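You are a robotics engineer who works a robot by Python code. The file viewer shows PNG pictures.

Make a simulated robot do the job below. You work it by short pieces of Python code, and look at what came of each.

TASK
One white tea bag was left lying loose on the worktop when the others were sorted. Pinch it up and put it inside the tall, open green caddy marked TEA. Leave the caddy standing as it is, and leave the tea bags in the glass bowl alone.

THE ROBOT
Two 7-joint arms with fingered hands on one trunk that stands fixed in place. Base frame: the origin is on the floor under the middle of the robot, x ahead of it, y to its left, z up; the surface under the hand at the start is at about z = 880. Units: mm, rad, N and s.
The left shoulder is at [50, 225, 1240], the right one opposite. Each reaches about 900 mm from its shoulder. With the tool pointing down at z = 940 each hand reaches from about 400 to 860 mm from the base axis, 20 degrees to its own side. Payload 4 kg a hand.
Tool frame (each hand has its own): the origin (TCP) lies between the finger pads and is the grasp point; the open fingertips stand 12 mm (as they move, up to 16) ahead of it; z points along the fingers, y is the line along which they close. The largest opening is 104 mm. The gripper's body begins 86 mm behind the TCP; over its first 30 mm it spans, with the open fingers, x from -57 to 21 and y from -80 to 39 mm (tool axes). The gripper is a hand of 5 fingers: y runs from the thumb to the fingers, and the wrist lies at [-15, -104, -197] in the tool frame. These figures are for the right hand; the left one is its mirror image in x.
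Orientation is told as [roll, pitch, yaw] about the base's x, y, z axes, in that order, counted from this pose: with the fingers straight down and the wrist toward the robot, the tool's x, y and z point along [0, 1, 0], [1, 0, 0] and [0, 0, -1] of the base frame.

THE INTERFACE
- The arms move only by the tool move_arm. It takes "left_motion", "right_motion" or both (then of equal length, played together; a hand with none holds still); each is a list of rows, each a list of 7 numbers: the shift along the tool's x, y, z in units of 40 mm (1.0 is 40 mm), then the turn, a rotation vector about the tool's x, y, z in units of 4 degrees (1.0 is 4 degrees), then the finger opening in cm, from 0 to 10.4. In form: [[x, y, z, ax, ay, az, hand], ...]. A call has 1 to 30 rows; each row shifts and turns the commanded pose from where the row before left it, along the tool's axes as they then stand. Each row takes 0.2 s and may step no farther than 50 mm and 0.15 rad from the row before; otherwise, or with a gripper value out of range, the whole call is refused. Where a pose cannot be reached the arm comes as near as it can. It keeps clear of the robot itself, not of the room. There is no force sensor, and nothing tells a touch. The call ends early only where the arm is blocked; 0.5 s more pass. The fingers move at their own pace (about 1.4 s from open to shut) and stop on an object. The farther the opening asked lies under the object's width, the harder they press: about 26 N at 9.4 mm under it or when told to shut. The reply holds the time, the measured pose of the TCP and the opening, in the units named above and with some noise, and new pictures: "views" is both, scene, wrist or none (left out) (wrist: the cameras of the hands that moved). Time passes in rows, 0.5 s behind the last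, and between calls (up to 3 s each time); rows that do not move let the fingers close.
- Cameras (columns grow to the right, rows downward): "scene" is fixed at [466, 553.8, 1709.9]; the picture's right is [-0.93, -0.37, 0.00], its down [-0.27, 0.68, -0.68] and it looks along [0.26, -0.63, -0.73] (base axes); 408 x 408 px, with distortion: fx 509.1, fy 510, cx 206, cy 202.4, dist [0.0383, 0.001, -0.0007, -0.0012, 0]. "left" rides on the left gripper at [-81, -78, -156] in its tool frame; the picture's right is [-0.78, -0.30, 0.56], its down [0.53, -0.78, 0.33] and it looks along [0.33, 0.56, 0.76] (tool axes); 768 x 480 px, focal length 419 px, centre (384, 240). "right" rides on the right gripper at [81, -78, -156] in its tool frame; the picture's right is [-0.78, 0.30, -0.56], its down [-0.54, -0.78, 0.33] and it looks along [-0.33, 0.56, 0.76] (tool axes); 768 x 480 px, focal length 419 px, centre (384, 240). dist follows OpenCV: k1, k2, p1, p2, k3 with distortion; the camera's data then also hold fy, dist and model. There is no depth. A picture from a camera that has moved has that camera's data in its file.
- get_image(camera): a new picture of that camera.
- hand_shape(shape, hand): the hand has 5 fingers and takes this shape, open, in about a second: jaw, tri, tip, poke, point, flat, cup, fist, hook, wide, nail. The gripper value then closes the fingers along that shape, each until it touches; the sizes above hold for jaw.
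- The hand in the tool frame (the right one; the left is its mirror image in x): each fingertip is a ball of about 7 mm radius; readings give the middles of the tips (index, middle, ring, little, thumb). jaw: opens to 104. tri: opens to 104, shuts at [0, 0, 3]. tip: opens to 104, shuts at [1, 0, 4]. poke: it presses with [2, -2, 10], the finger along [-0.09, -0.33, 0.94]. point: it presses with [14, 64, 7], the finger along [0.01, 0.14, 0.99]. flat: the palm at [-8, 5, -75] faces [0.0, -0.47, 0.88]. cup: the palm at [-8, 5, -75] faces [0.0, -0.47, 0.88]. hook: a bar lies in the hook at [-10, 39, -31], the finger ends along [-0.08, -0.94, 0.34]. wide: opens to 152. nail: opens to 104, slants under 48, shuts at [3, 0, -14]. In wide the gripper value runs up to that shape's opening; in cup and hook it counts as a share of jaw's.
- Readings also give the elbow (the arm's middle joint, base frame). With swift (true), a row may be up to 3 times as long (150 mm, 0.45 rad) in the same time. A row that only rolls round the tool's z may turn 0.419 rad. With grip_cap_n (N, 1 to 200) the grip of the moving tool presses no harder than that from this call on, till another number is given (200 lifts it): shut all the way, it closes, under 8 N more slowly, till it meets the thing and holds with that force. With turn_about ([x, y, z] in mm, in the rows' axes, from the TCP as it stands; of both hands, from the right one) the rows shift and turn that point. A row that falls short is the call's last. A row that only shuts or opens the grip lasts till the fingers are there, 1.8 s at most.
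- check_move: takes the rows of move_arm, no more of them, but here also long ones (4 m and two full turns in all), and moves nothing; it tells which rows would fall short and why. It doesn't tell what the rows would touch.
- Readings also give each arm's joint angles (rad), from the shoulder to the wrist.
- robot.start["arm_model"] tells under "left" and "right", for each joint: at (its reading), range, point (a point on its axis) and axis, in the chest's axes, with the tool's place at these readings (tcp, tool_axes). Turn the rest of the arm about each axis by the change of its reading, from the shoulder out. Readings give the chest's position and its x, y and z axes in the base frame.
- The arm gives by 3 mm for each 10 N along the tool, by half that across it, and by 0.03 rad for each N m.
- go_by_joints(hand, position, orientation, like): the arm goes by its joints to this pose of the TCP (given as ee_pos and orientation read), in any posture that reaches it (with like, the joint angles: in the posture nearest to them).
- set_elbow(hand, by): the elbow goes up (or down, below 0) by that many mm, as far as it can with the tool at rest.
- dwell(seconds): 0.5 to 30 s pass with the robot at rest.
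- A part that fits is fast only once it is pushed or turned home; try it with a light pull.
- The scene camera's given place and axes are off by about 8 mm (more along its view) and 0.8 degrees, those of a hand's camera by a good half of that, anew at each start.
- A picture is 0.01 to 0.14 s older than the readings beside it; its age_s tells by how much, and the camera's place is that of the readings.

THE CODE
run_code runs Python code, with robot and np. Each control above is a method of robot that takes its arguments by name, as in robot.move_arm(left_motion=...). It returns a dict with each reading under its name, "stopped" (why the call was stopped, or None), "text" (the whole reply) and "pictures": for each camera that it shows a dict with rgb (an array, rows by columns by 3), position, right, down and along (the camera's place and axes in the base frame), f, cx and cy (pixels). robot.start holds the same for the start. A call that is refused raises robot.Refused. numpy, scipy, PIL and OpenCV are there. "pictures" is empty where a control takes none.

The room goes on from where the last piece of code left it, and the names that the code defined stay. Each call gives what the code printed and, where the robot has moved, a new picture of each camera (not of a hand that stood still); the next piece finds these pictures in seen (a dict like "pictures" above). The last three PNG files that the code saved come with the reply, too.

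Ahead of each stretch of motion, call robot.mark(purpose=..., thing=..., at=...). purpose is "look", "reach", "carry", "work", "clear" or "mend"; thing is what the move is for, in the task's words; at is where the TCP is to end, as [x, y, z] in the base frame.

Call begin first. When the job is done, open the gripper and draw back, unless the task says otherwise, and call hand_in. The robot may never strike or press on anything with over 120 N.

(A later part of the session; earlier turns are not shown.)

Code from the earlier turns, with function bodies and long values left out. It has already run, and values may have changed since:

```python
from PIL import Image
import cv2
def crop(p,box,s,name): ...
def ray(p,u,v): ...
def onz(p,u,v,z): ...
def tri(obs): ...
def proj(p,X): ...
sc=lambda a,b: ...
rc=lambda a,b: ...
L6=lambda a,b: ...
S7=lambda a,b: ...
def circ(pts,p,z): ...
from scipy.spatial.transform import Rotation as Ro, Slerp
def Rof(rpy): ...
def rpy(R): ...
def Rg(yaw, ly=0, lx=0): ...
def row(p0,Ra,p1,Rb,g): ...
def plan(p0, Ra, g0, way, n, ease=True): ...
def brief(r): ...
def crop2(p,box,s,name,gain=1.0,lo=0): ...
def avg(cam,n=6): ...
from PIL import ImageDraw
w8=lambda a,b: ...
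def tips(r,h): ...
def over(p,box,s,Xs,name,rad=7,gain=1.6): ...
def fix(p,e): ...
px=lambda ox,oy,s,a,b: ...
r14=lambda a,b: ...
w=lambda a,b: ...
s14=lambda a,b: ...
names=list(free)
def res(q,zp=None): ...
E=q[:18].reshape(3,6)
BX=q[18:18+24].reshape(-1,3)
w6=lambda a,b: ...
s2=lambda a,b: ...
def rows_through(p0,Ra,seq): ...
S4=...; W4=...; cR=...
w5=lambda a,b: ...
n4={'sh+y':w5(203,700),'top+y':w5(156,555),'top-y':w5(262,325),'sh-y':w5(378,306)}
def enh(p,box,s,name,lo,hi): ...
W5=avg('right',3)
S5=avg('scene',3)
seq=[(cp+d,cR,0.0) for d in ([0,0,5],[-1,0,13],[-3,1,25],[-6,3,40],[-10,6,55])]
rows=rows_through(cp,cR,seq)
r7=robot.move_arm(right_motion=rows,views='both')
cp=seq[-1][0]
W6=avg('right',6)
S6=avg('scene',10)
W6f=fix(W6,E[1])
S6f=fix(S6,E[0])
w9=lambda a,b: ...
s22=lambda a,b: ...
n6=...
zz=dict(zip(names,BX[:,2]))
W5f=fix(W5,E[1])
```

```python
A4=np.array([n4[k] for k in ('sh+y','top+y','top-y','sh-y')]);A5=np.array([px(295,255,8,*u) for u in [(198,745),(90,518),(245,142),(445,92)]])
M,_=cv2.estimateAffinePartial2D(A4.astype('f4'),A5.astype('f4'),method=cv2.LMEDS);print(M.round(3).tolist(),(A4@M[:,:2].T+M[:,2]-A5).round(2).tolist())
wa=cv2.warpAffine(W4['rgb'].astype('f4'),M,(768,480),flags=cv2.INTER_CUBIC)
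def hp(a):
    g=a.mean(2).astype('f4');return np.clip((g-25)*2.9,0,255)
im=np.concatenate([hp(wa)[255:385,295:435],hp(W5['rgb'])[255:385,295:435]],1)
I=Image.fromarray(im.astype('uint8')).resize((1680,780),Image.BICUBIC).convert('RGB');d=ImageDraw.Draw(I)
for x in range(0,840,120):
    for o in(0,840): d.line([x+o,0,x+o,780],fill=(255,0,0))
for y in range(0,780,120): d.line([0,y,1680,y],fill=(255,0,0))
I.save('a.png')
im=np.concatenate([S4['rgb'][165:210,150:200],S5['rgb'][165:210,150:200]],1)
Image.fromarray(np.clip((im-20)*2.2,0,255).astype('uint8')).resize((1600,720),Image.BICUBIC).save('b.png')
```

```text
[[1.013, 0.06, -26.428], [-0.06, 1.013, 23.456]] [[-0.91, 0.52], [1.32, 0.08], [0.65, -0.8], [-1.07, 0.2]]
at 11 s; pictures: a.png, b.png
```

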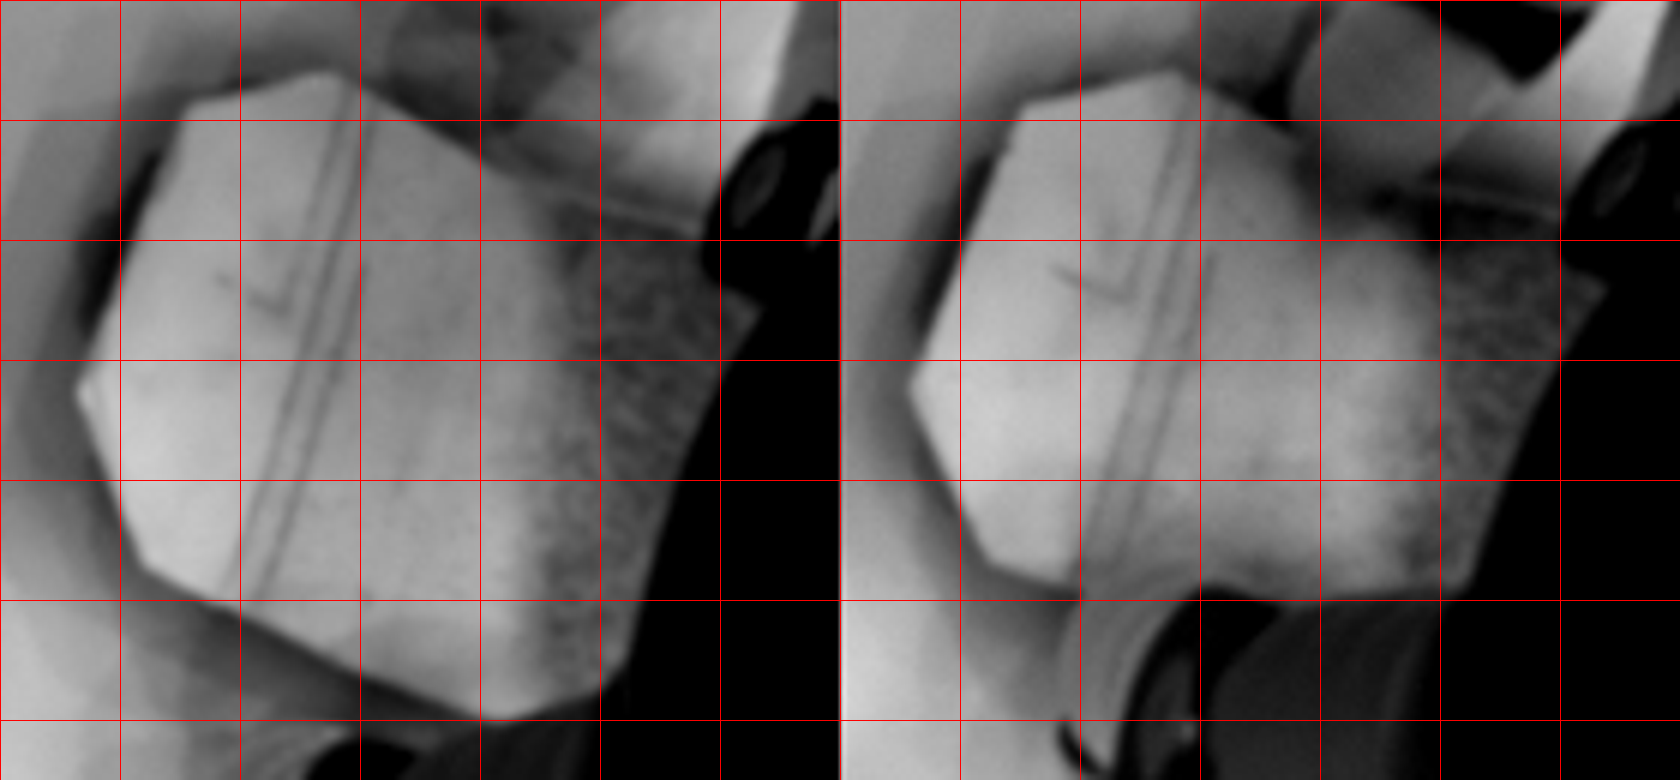

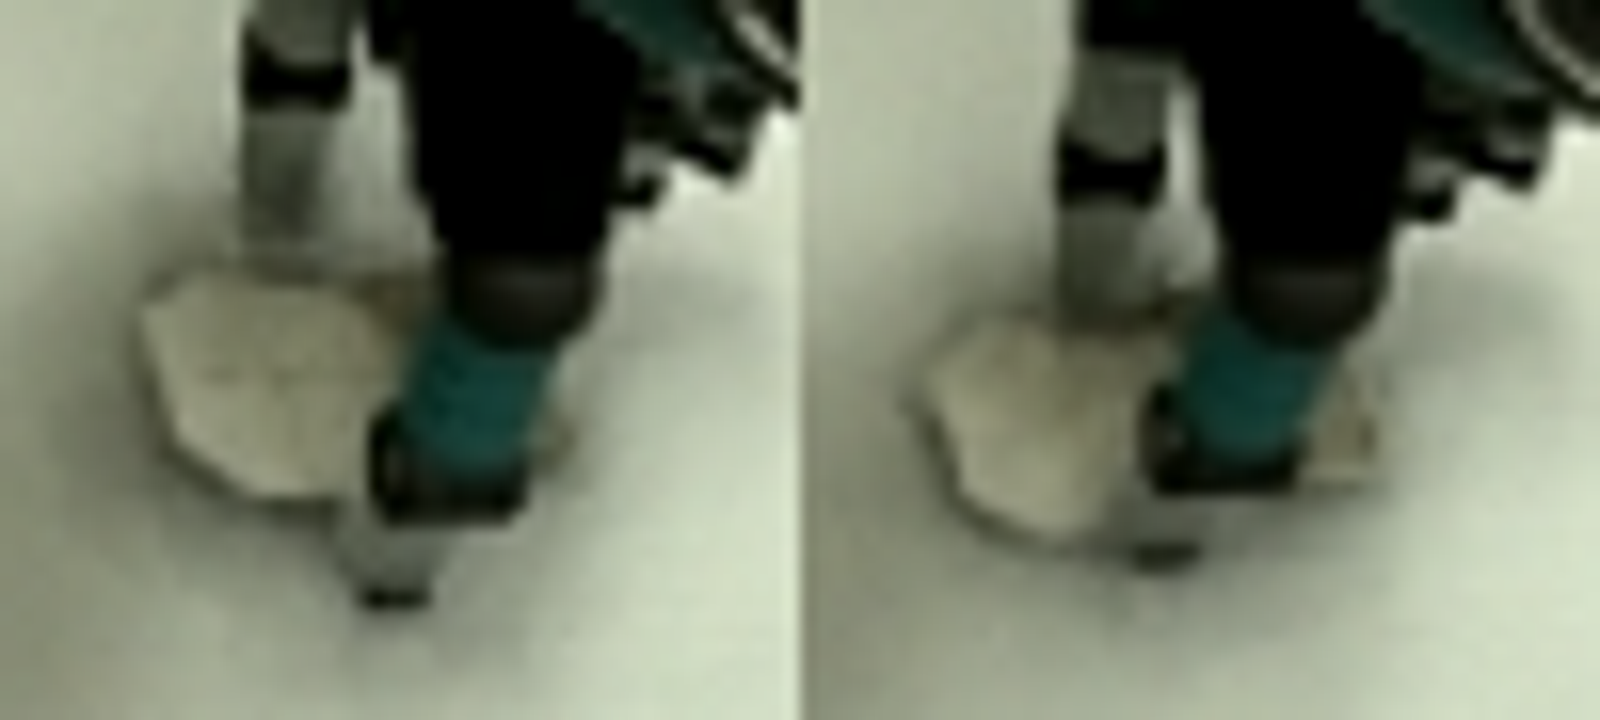

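```python
tR=Rg(-44,26,0)
T=np.array([838,-145.1,885.7])-tR@np.array([-0.3,-2.0,3.7])+[0.8,-0.2,0]
print(T)
sl=Slerp([0,1],Ro.from_matrix([cR,tR]))
zs=[945,940,933,924,914,905,898,893,T[2]]
fr=[.15,.4,.65,.85,1,1,1,1,1]
seq=[(np.r_[cp[:2]+(T[:2]-cp[:2])*f,z],sl(f).as_matrix(),6.0) for z,f in zip(zs,fr)]
rows=rows_through(cp,cR,seq)
c=robot.check_move(right_motion=rows);print(c['text'])
if 'every row is in reach' in c['text']:
    robot.mark(purpose='mend',thing='loose white tea bag',at=T.round().tolist())
    r8=robot.move_arm(right_motion=rows,views='both');brief(r8);cp,cR=T,tR
    print(rpy(tR).round(3).tolist());print(tips(r8,'right'))
    W7=avg('right',4);S7_=avg('scene',4)
    crop2(W7,(280,200,480,430),5,'a.png',2.0,20)
    crop2(S7_,(145,155,205,215),14,'b.png',1.8,20)
```

```text
[ 839.3 -147.7  889.2]
every row is in reach
right fingertips at the last pose, as now bent (base frame): [[843.0, -147.0, 886.0], [815.0, -167.0, 930.0], [800.0, -177.0, 930.0], [790.0, -186.0, 930.0], [834.0, -141.0, 886.0]]
{'stopped': None, 'time': 13.4, 'right_ee_pos': [838.4, -147.8, 891.5], 'right_orientation': [0.452, 0.001, -0.771], 'right_finger_gap': 58.8, 'right_shape': 'tip', 'right_fingertips': [[0.6, 37.3, 4.0], [-8.9, -3.3, -47.5], [-25.3, -7.6, -55.6], [-36.1, -7.5, -62.0], [0.7, -38.0, 2.6]], 'right_joint angles': [1.309, 0.094, -1.604, 0.435, -2.251, 0.737, -1.52], 'right_elbow': [388.2, -238.9, 1145.8]}
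[0.454, 0.0, -0.768]
[[ 866.7 -172.2  888.1]
 [ 816.  -166.1  930.3]
 [ 800.2 -176.3  930.5]
 [ 791.5 -185.3  931.5]
 [ 812.4 -120.1  889.5]]
at 13 s; pictures: scene, right, a.png, b.png
```

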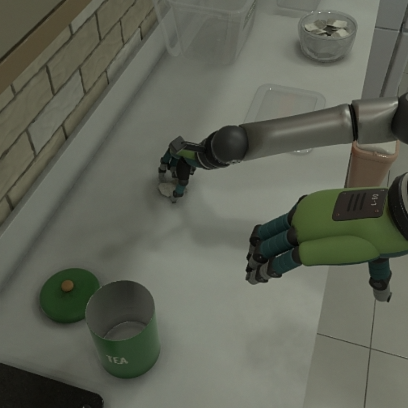

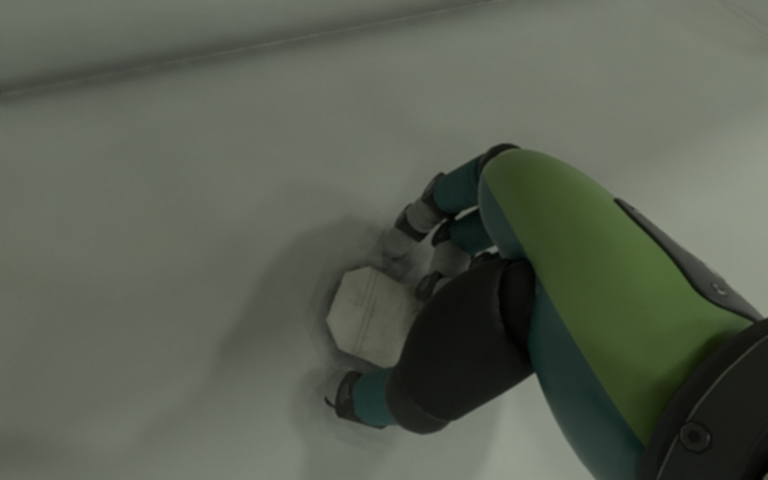

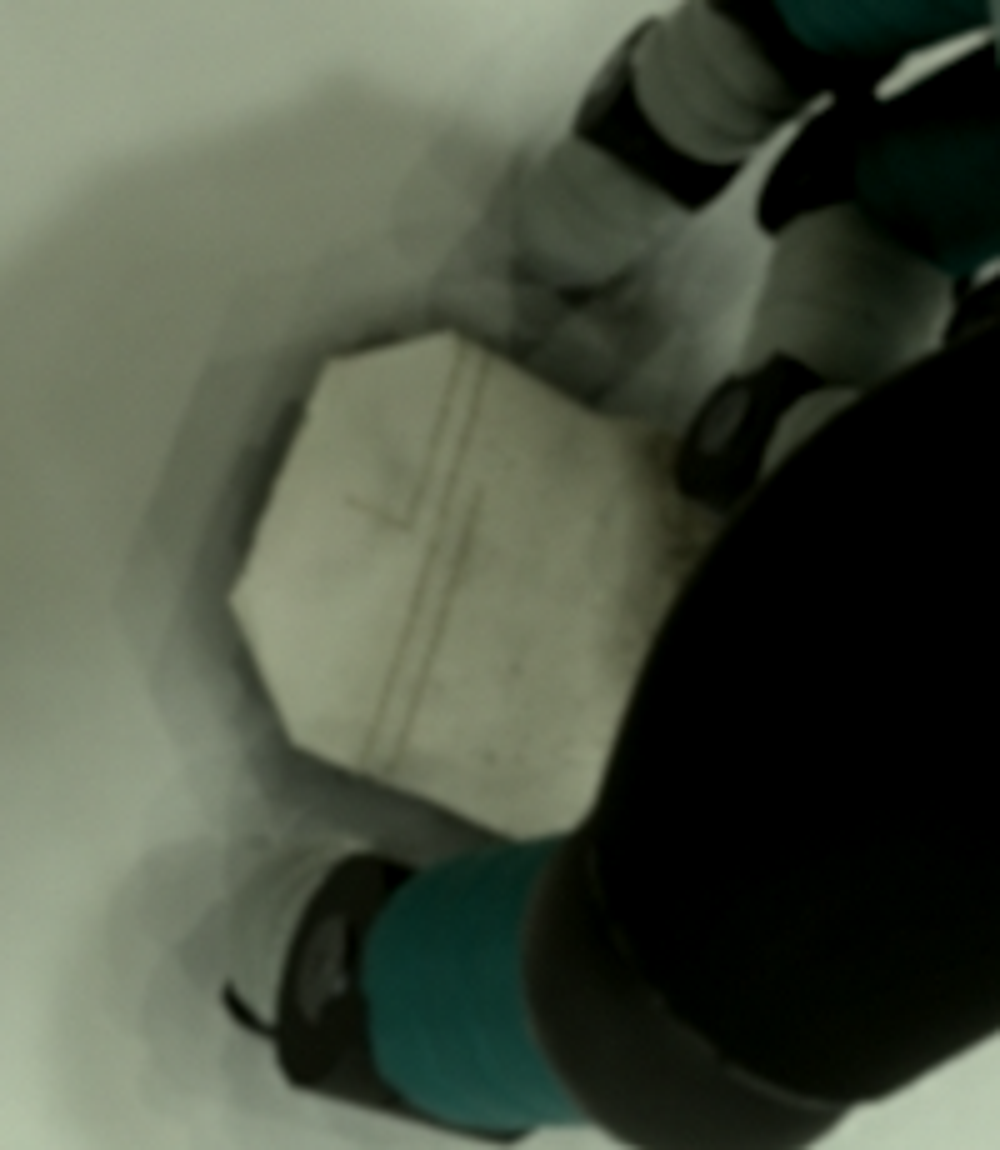

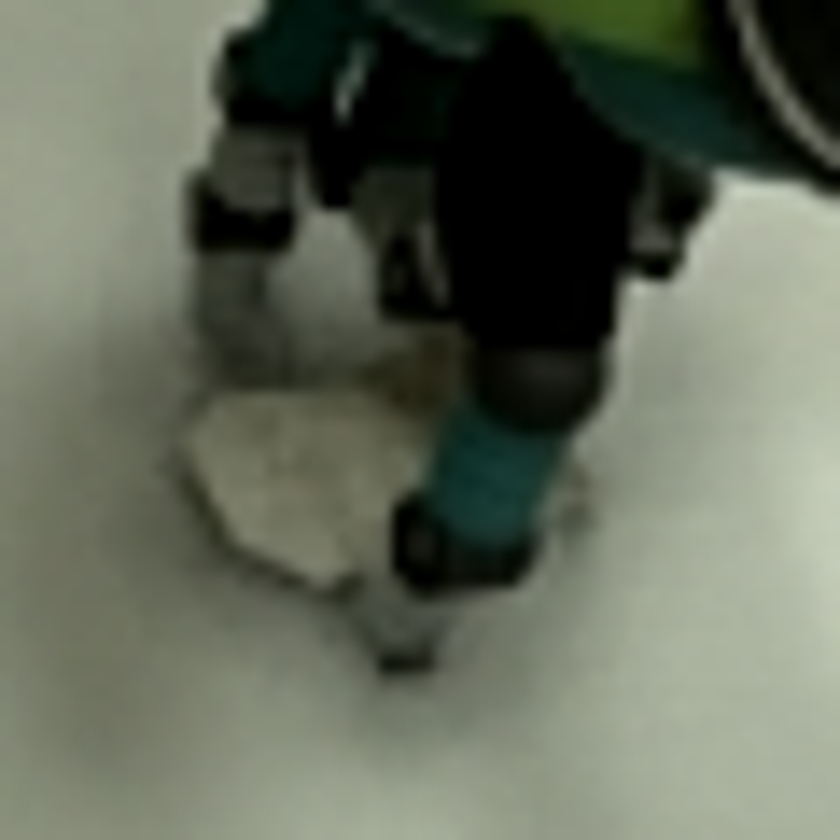

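```python
robot.mark(purpose='mend',thing='loose white tea bag',at=cp.round().tolist())
r9=robot.move_arm(right_motion=[[0,0,0,0,0,0,0.0]],grip_cap_n=5,views='both');brief(r9)
print(tips(r9,'right'))
W8=avg('right',4);S8=avg('scene',4)
crop2(W8,(280,200,480,430),5,'a.png',2.0,20)
crop2(S8,(145,155,205,215),14,'b.png',1.8,20)
```

```text
{'stopped': None, 'time': 14.3, 'right_ee_pos': [838.0, -147.8, 892.1], 'right_orientation': [0.455, 0.002, -0.769], 'right_finger_gap': 50.4, 'right_shape': 'tip', 'right_fingertips': [[0.1, 30.6, 3.6], [-8.9, -3.3, -47.5], [-25.3, -7.6, -55.6], [-36.1, -7.5, -62.0], [0.9, -35.3, 3.8]], 'right_joint angles': [1.309, 0.089, -1.6, 0.422, -2.244, 0.731, -1.531], 'right_elbow': [388.6, -235.5, 1149.3]}
[[ 861.1 -167.9  888.8]
 [ 815.6 -166.3  930.9]
 [ 799.8 -176.5  930.9]
 [ 791.2 -185.5  931.9]
 [ 814.4 -121.5  889.2]]
at 14 s; pictures: scene, right, a.png, b.png
```

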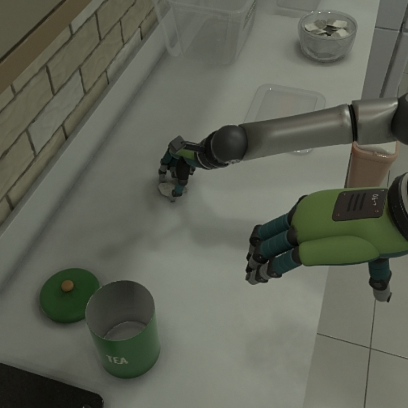

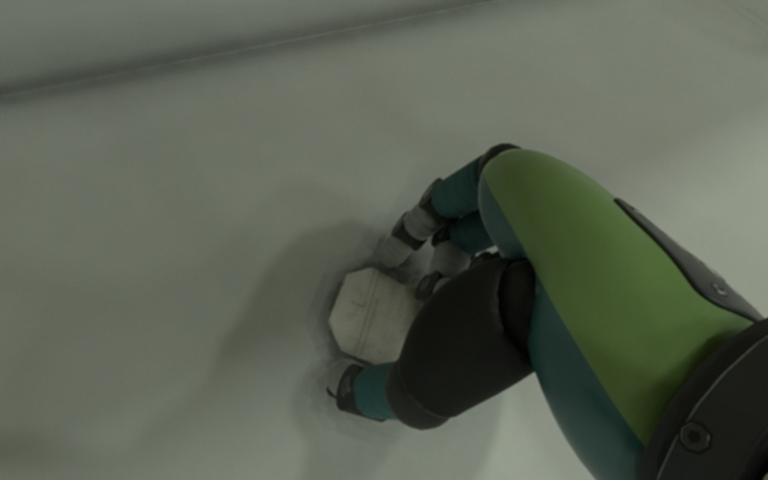

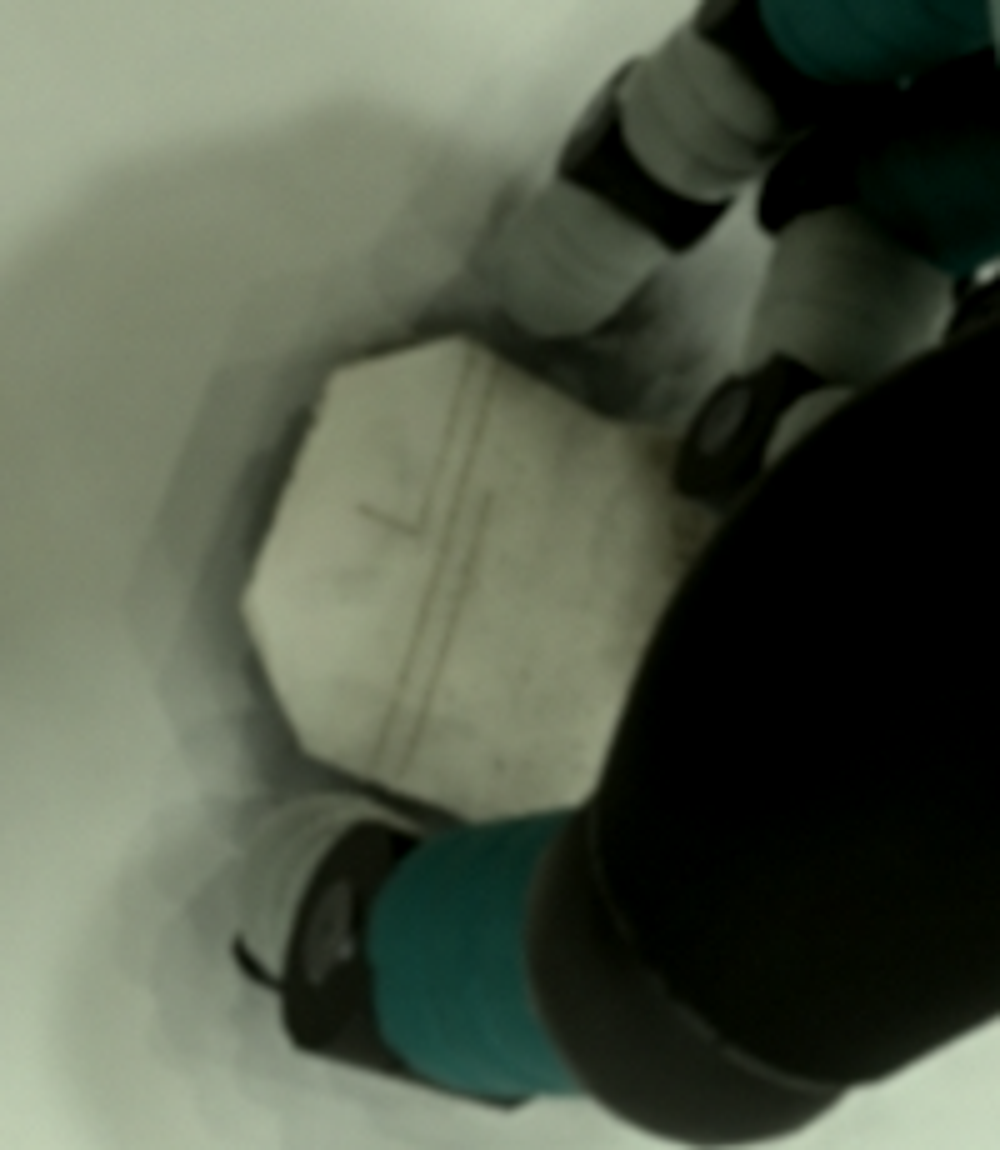

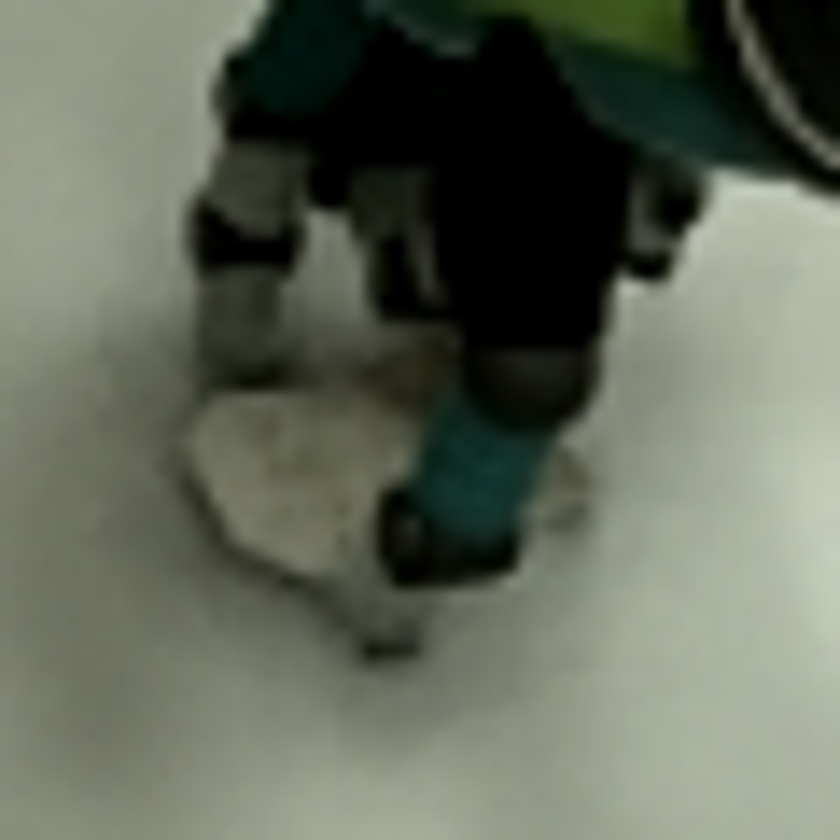

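```python
tp=cp+[0,0,1.5]
robot.mark(purpose='mend',thing='loose white tea bag',at=tp.round().tolist())
r10=robot.move_arm(right_motion=[row(cp,cR,tp,cR,0.0),[0]*7,[0]*7],views='both');brief(r10);cp=tp
print(tips(r10,'right'))
W9=avg('right',4);S9=avg('scene',4)
crop2(W9,(280,200,480,430),5,'a.png',2.0,20)
crop2(S9,(145,155,205,215),14,'b.png',1.8,20)
```

```text
{'stopped': None, 'time': 15.4, 'right_ee_pos': [838.4, -147.9, 892.4], 'right_orientation': [0.454, -0.002, -0.772], 'right_finger_gap': 26.1, 'right_shape': 'tip', 'right_fingertips': [[0.0, 16.9, 4.1], [-8.9, -3.3, -47.5], [-25.3, -7.6, -55.6], [-36.1, -7.5, -62.0], [0.3, -24.1, 3.2]], 'right_joint angles': [1.309, 0.089, -1.602, 0.424, -2.25, 0.731, -1.525], 'right_elbow': [388.6, -235.5, 1149.3]}
[[ 851.8 -158.4  888.7]
 [ 815.9 -166.2  931.2]
 [ 800.  -176.3  931.3]
 [ 791.4 -185.3  932.3]
 [ 822.3 -129.9  889.6]]
at 16 s; pictures: scene, right, a.png, b.png
```

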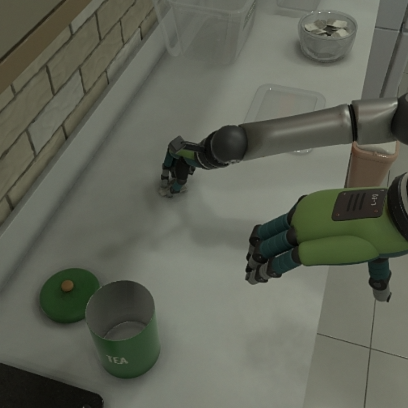

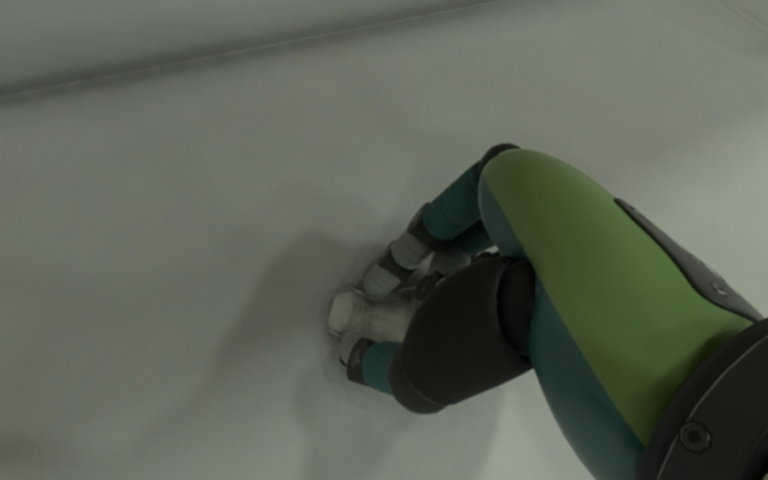

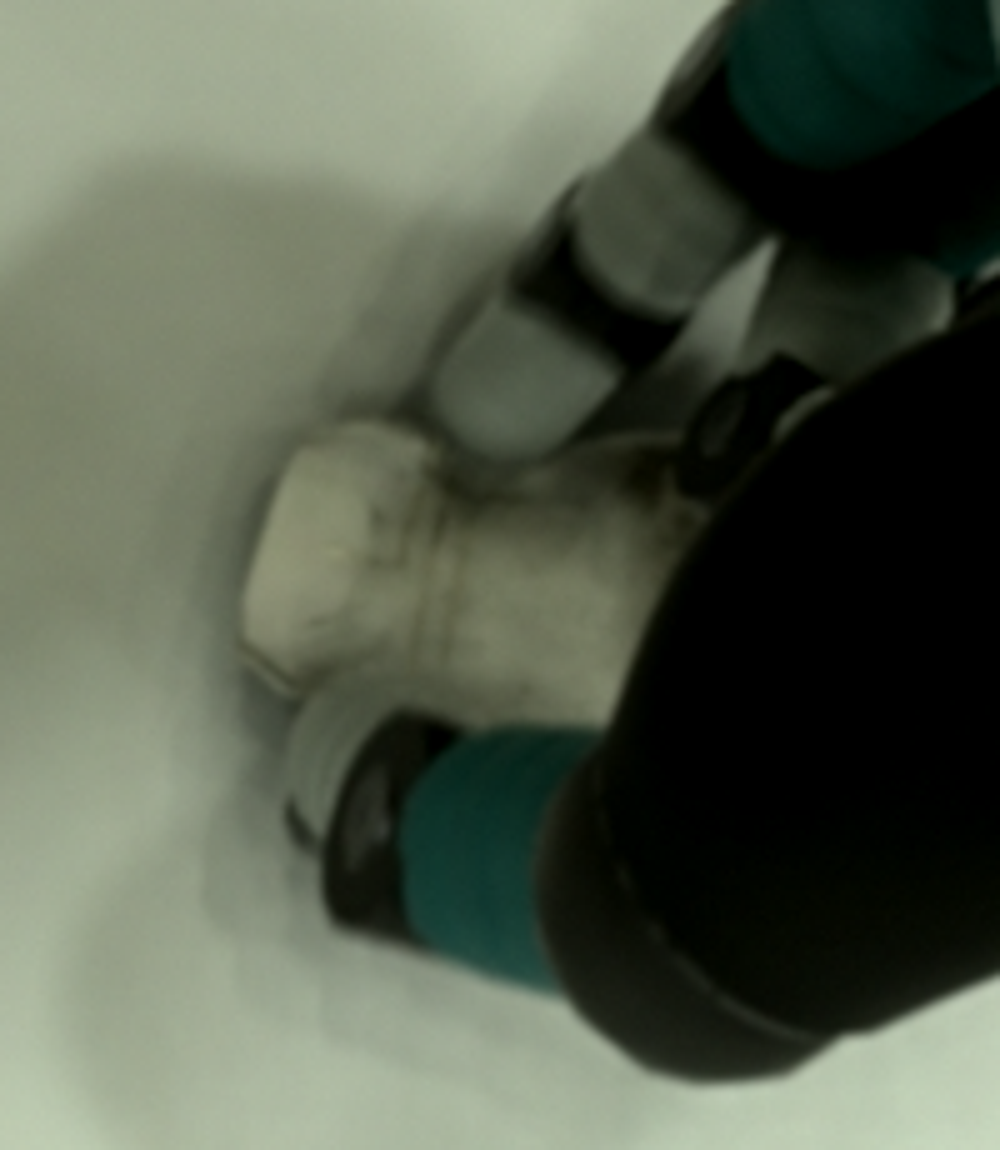

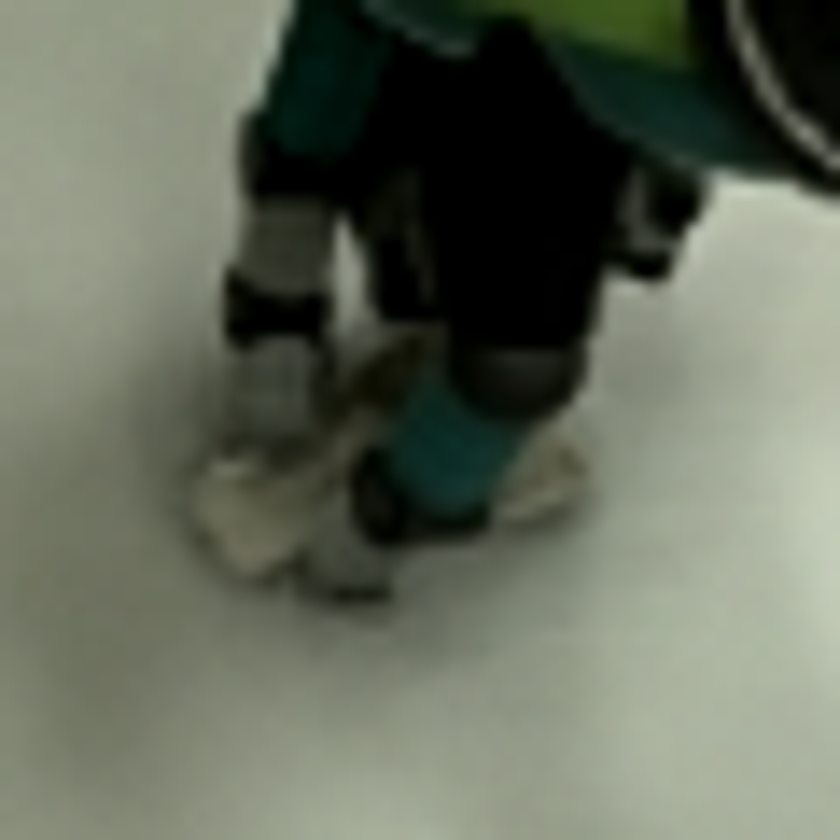

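```python
seq=[(cp+d,cR,0.0) for d in ([0,0,1.5],[0,0,3],[0,0,6],[0,0,10],[-1,0,16],[-2,0,23])]
rows=rows_through(cp,cR,seq)
robot.mark(purpose='carry',thing='loose white tea bag',at=seq[-1][0].round().tolist())
r11=robot.move_arm(right_motion=rows,views='both');brief(r11);cp=seq[-1][0]
W10=avg('right',3);S10=avg('scene',3)
crop2(W10,(280,200,480,430),5,'a.png',2.0,20)
crop2(S10,(145,150,205,210),14,'b.png',1.8,20)
```

```text
{'stopped': None, 'time': 17.5, 'right_ee_pos': [834.9, -148.8, 913.8], 'right_orientation': [0.451, 0.0, -0.773], 'right_finger_gap': 0.1, 'right_shape': 'tip', 'right_fingertips': [[2.2, 2.5, 3.6], [-9.0, -3.1, -47.7], [-25.3, -7.6, -55.6], [-36.1, -7.9, -61.5], [-1.6, -6.3, 4.0]], 'right_joint angles': [1.344, 0.155, -1.613, 0.562, -2.267, 0.799, -1.47], 'right_elbow': [390.7, -261.4, 1160.2]}
at 18 s; pictures: scene, right, a.png, b.png
```

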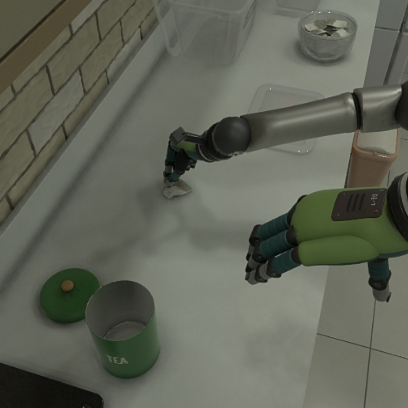

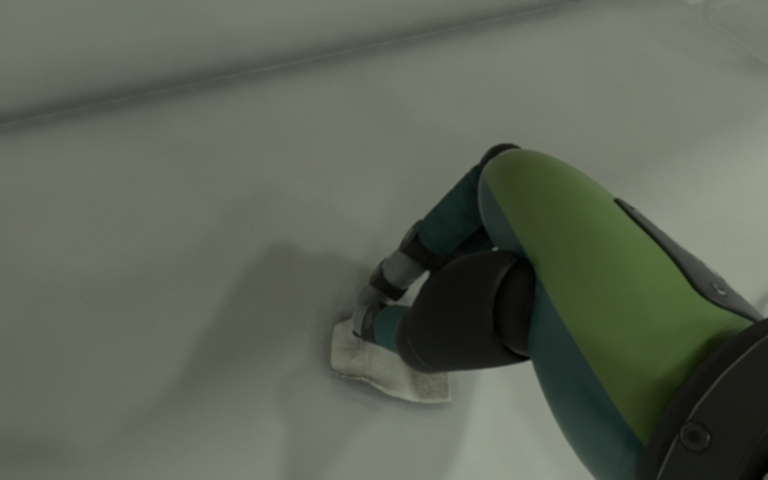

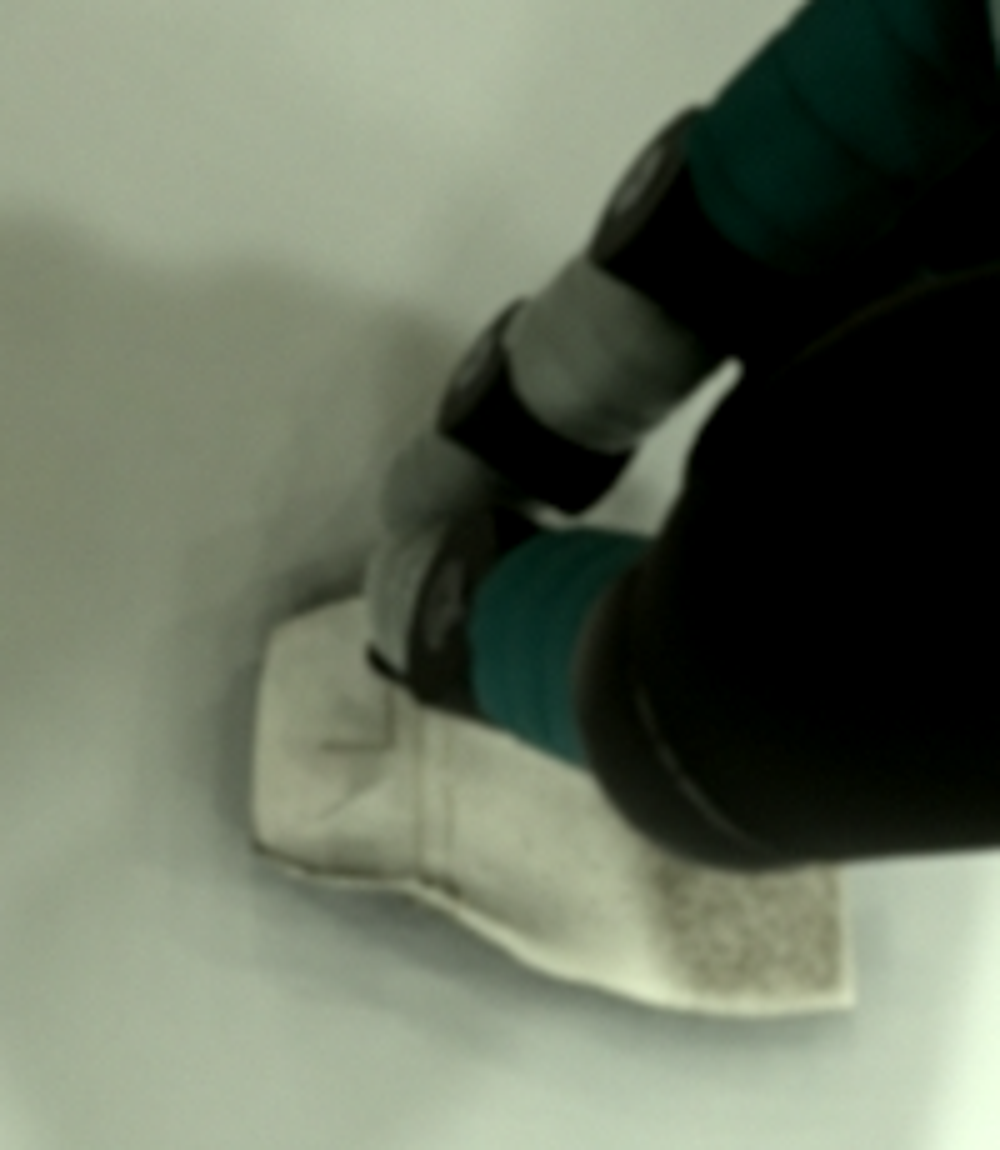

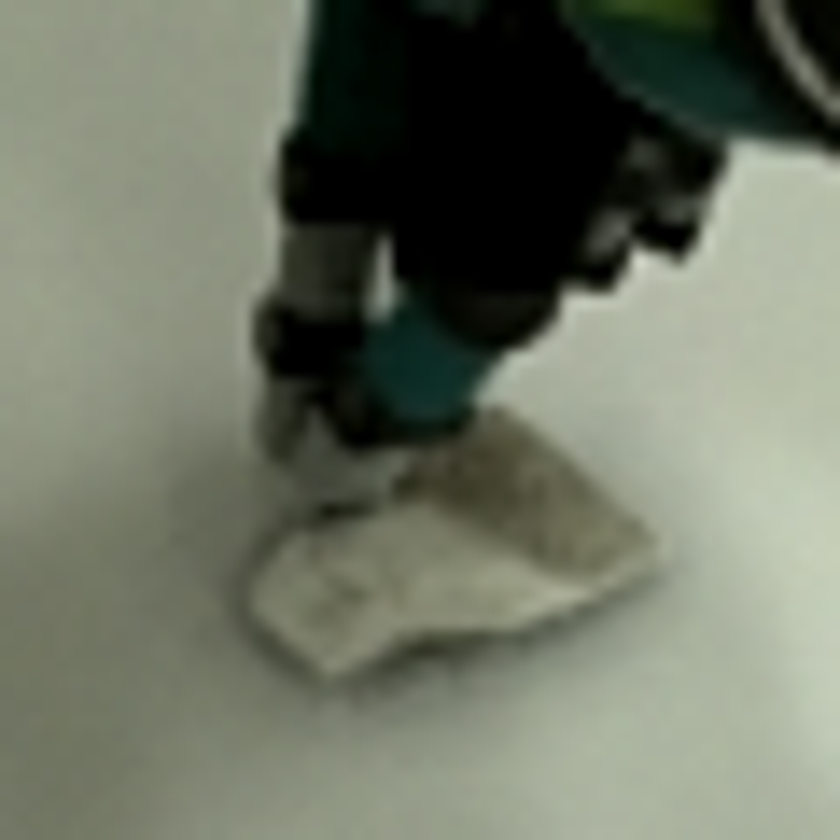

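```python
W10=avg('right',6);S10=avg('scene',12)
W10f=fix(W10,E[1]);S10f=fix(S10,E[0])
crop2(W10,(320,305,460,415),8,'a.png',2.4,45)
crop2(S10,(155,172,200,204),24,'b.png',2.4,45)
crop2(W9,(320,270,430,360),10,'c.png',3.0,30)
```

```text
at 18 s; pictures: a.png, b.png, c.png
```

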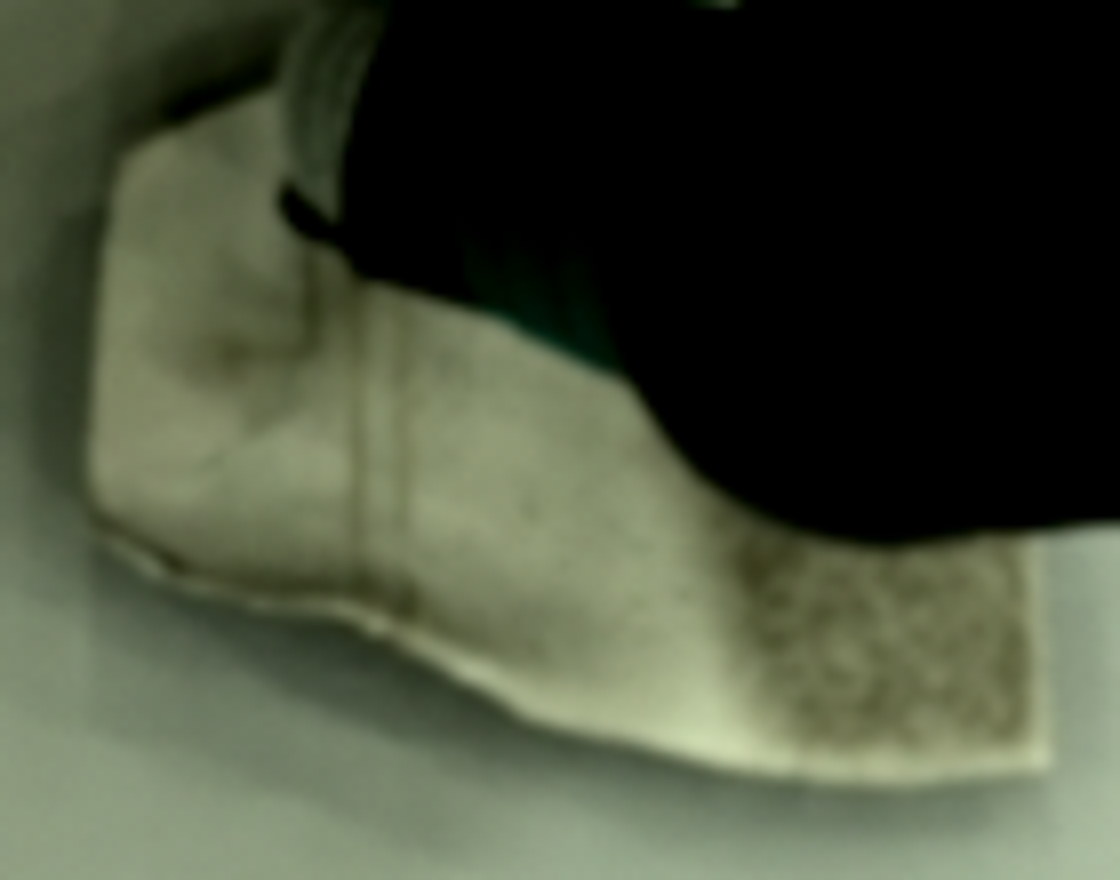

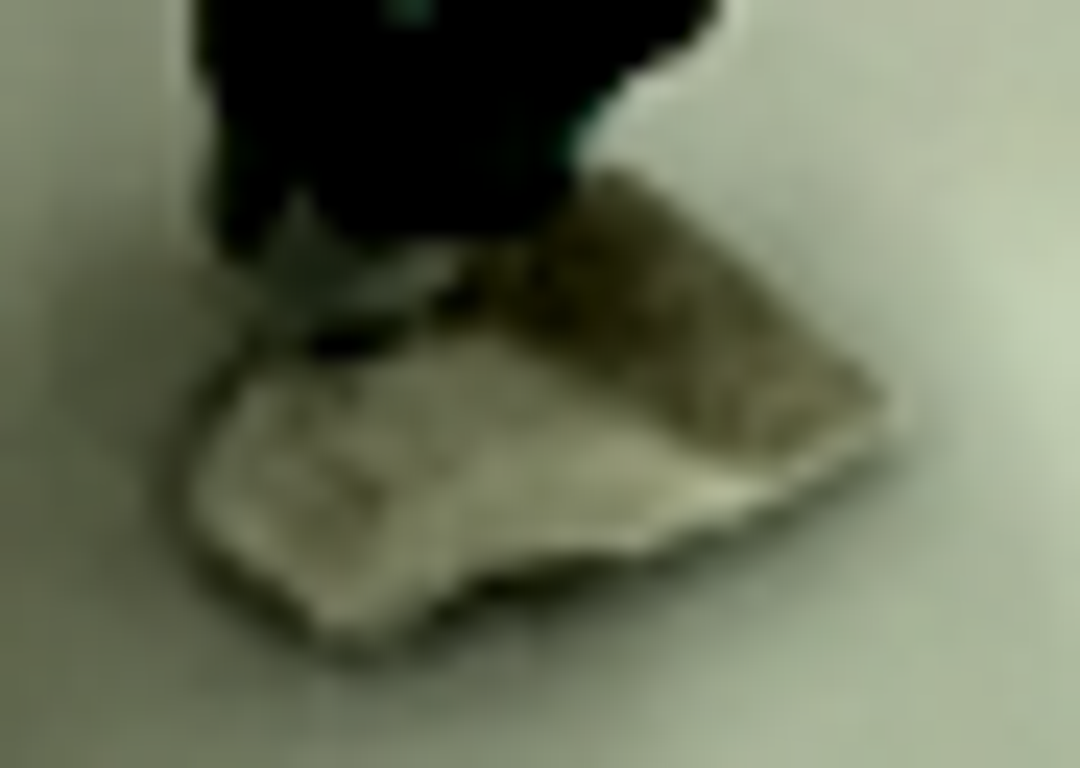

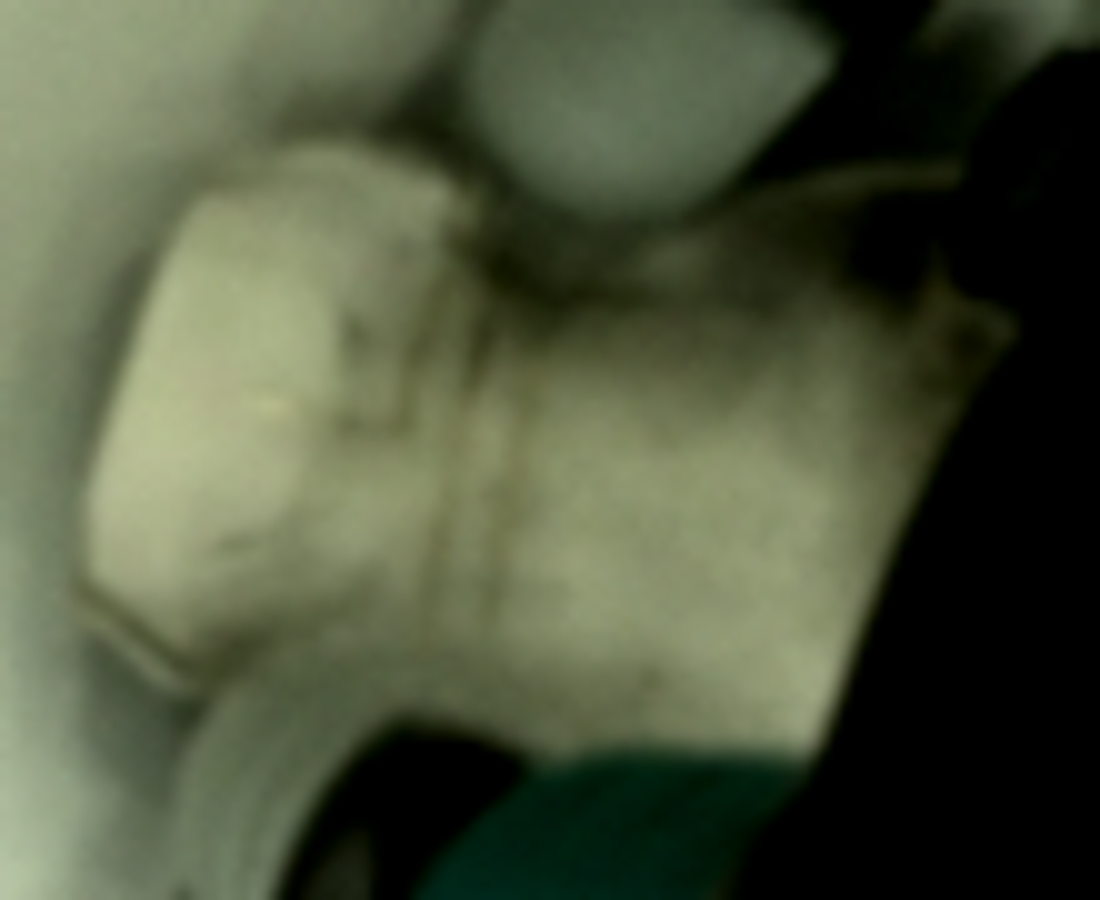

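```python
wa_=lambda a,b:px(320,305,8,a,b); s24=lambda a,b:px(155,172,24,a,b)
n10={'bot+y':(wa_(1052,768),s24(905,412)),'top+y':(wa_(90,520),s24(345,640)),'top-y':(wa_(125,158),s24(188,505)),'neck+y':(wa_(345,622),s24(470,578)),'mid+y':(wa_(770,775),s24(765,495)),'k+y':(wa_(540,722),s24(640,550)),'staple':(wa_(240,358),s24(355,490))}
for k,(a,b) in n10.items(): print(k,*tri([(W10f,*a),(S10f,*b)]))
for k,u,z in (('bot-y',(615,168),887),('sh-y',(250,365),890),('mid-y',(450,290),886)): print(k,onz(S10f,*s24(*u),z))
print(tips(r11,'right'))
```

```text
bot+y [ 787.2 -168.7  886. ] [0.3, 0.3]
top+y [ 823.1 -122.2  887.7] [0.5, 0.5]
top-y [ 843.2 -132.6  887.3] [0.1, 0.1]
neck+y [ 813.1 -132.4  889.5] [1.3, 1.3]
mid+y [ 793.9 -152.   888.7] [0.1, 0.1]
k+y [ 801.9 -141.1  889. ] [0.4, 0.4]
staple [ 826.2 -132.4  896.3] [0.5, 0.5]
bot-y [ 824.4 -187.2  887. ]
sh-y [ 844.1 -148.6  890. ]
mid-y [ 832.7 -167.7  886. ]
[[ 839.2 -148.   911.5]
 [ 812.5 -167.3  952.8]
 [ 796.6 -177.1  952.8]
 [ 787.8 -185.7  953.4]
 [ 830.6 -144.2  909.5]]
at 18 s; pictures: none, as the robot has not moved
```

```python
tR=Rg(-28,22,0)
T=np.array([821.2,-149.1,887.3])-tR@np.array([0.2,-1.5,3.7])+[1.0,0,0]
print(T)
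sl=Slerp([0,1],Ro.from_matrix([cR,tR]))
zs=[915,916,915,912,906,899,894,T[2]]
fr=[.2,.45,.7,.9,1,1,1,1]
seq=[(np.r_[cp[:2]+(T[:2]-cp[:2])*f,z],sl(f).as_matrix(),5.6) for z,f in zip(zs,fr)]
rows=rows_through(cp,cR,seq)
c=robot.check_move(right_motion=rows);print(c['text'])
if 'every row is in reach' in c['text']:
    robot.mark(purpose='mend',thing='loose white tea bag',at=T.round().tolist())
    r12=robot.move_arm(right_motion=rows,views='both');brief(r12);cp,cR=T,tR
    print(rpy(tR).round(3).tolist());print(tips(r12,'right'))
    W11=avg('right',4);S11=avg('scene',4)
    crop2(W11,(280,200,480,430),5,'a.png',2.0,20)
    crop2(S11,(145,155,205,215),14,'b.png',1.8,20)
```

```text
[ 822.8 -151.2  890.7]
every row is in reach
right fingertips at the last pose, as now bent (base frame): [[826.0, -149.0, 887.0], [806.0, -174.0, 936.0], [795.0, -188.0, 937.0], [788.0, -199.0, 938.0], [816.0, -148.0, 887.0]]
{'stopped': None, 'time': 20.4, 'right_ee_pos': [821.5, -150.9, 893.2], 'right_orientation': [0.389, 0.007, -0.491], 'right_finger_gap': 56.2, 'right_shape': 'tip', 'right_fingertips': [[0.1, 35.5, 4.1], [-9.0, -3.8, -47.2], [-25.3, -7.6, -55.6], [-36.1, -7.9, -61.5], [0.0, -36.1, 2.7]], 'right_joint angles': [1.312, 0.215, -1.576, 0.585, -2.093, 0.681, -1.892], 'right_elbow': [386.5, -280.8, 1153.4]}
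[0.384, 0.0, -0.489]
[[ 853.6 -166.2  889.2]
 [ 806.  -172.4  933.5]
 [ 794.1 -186.7  935.1]
 [ 788.1 -197.3  936.5]
 [ 790.1 -133.   891. ]]
at 20 s; pictures: scene, right, a.png, b.png
```

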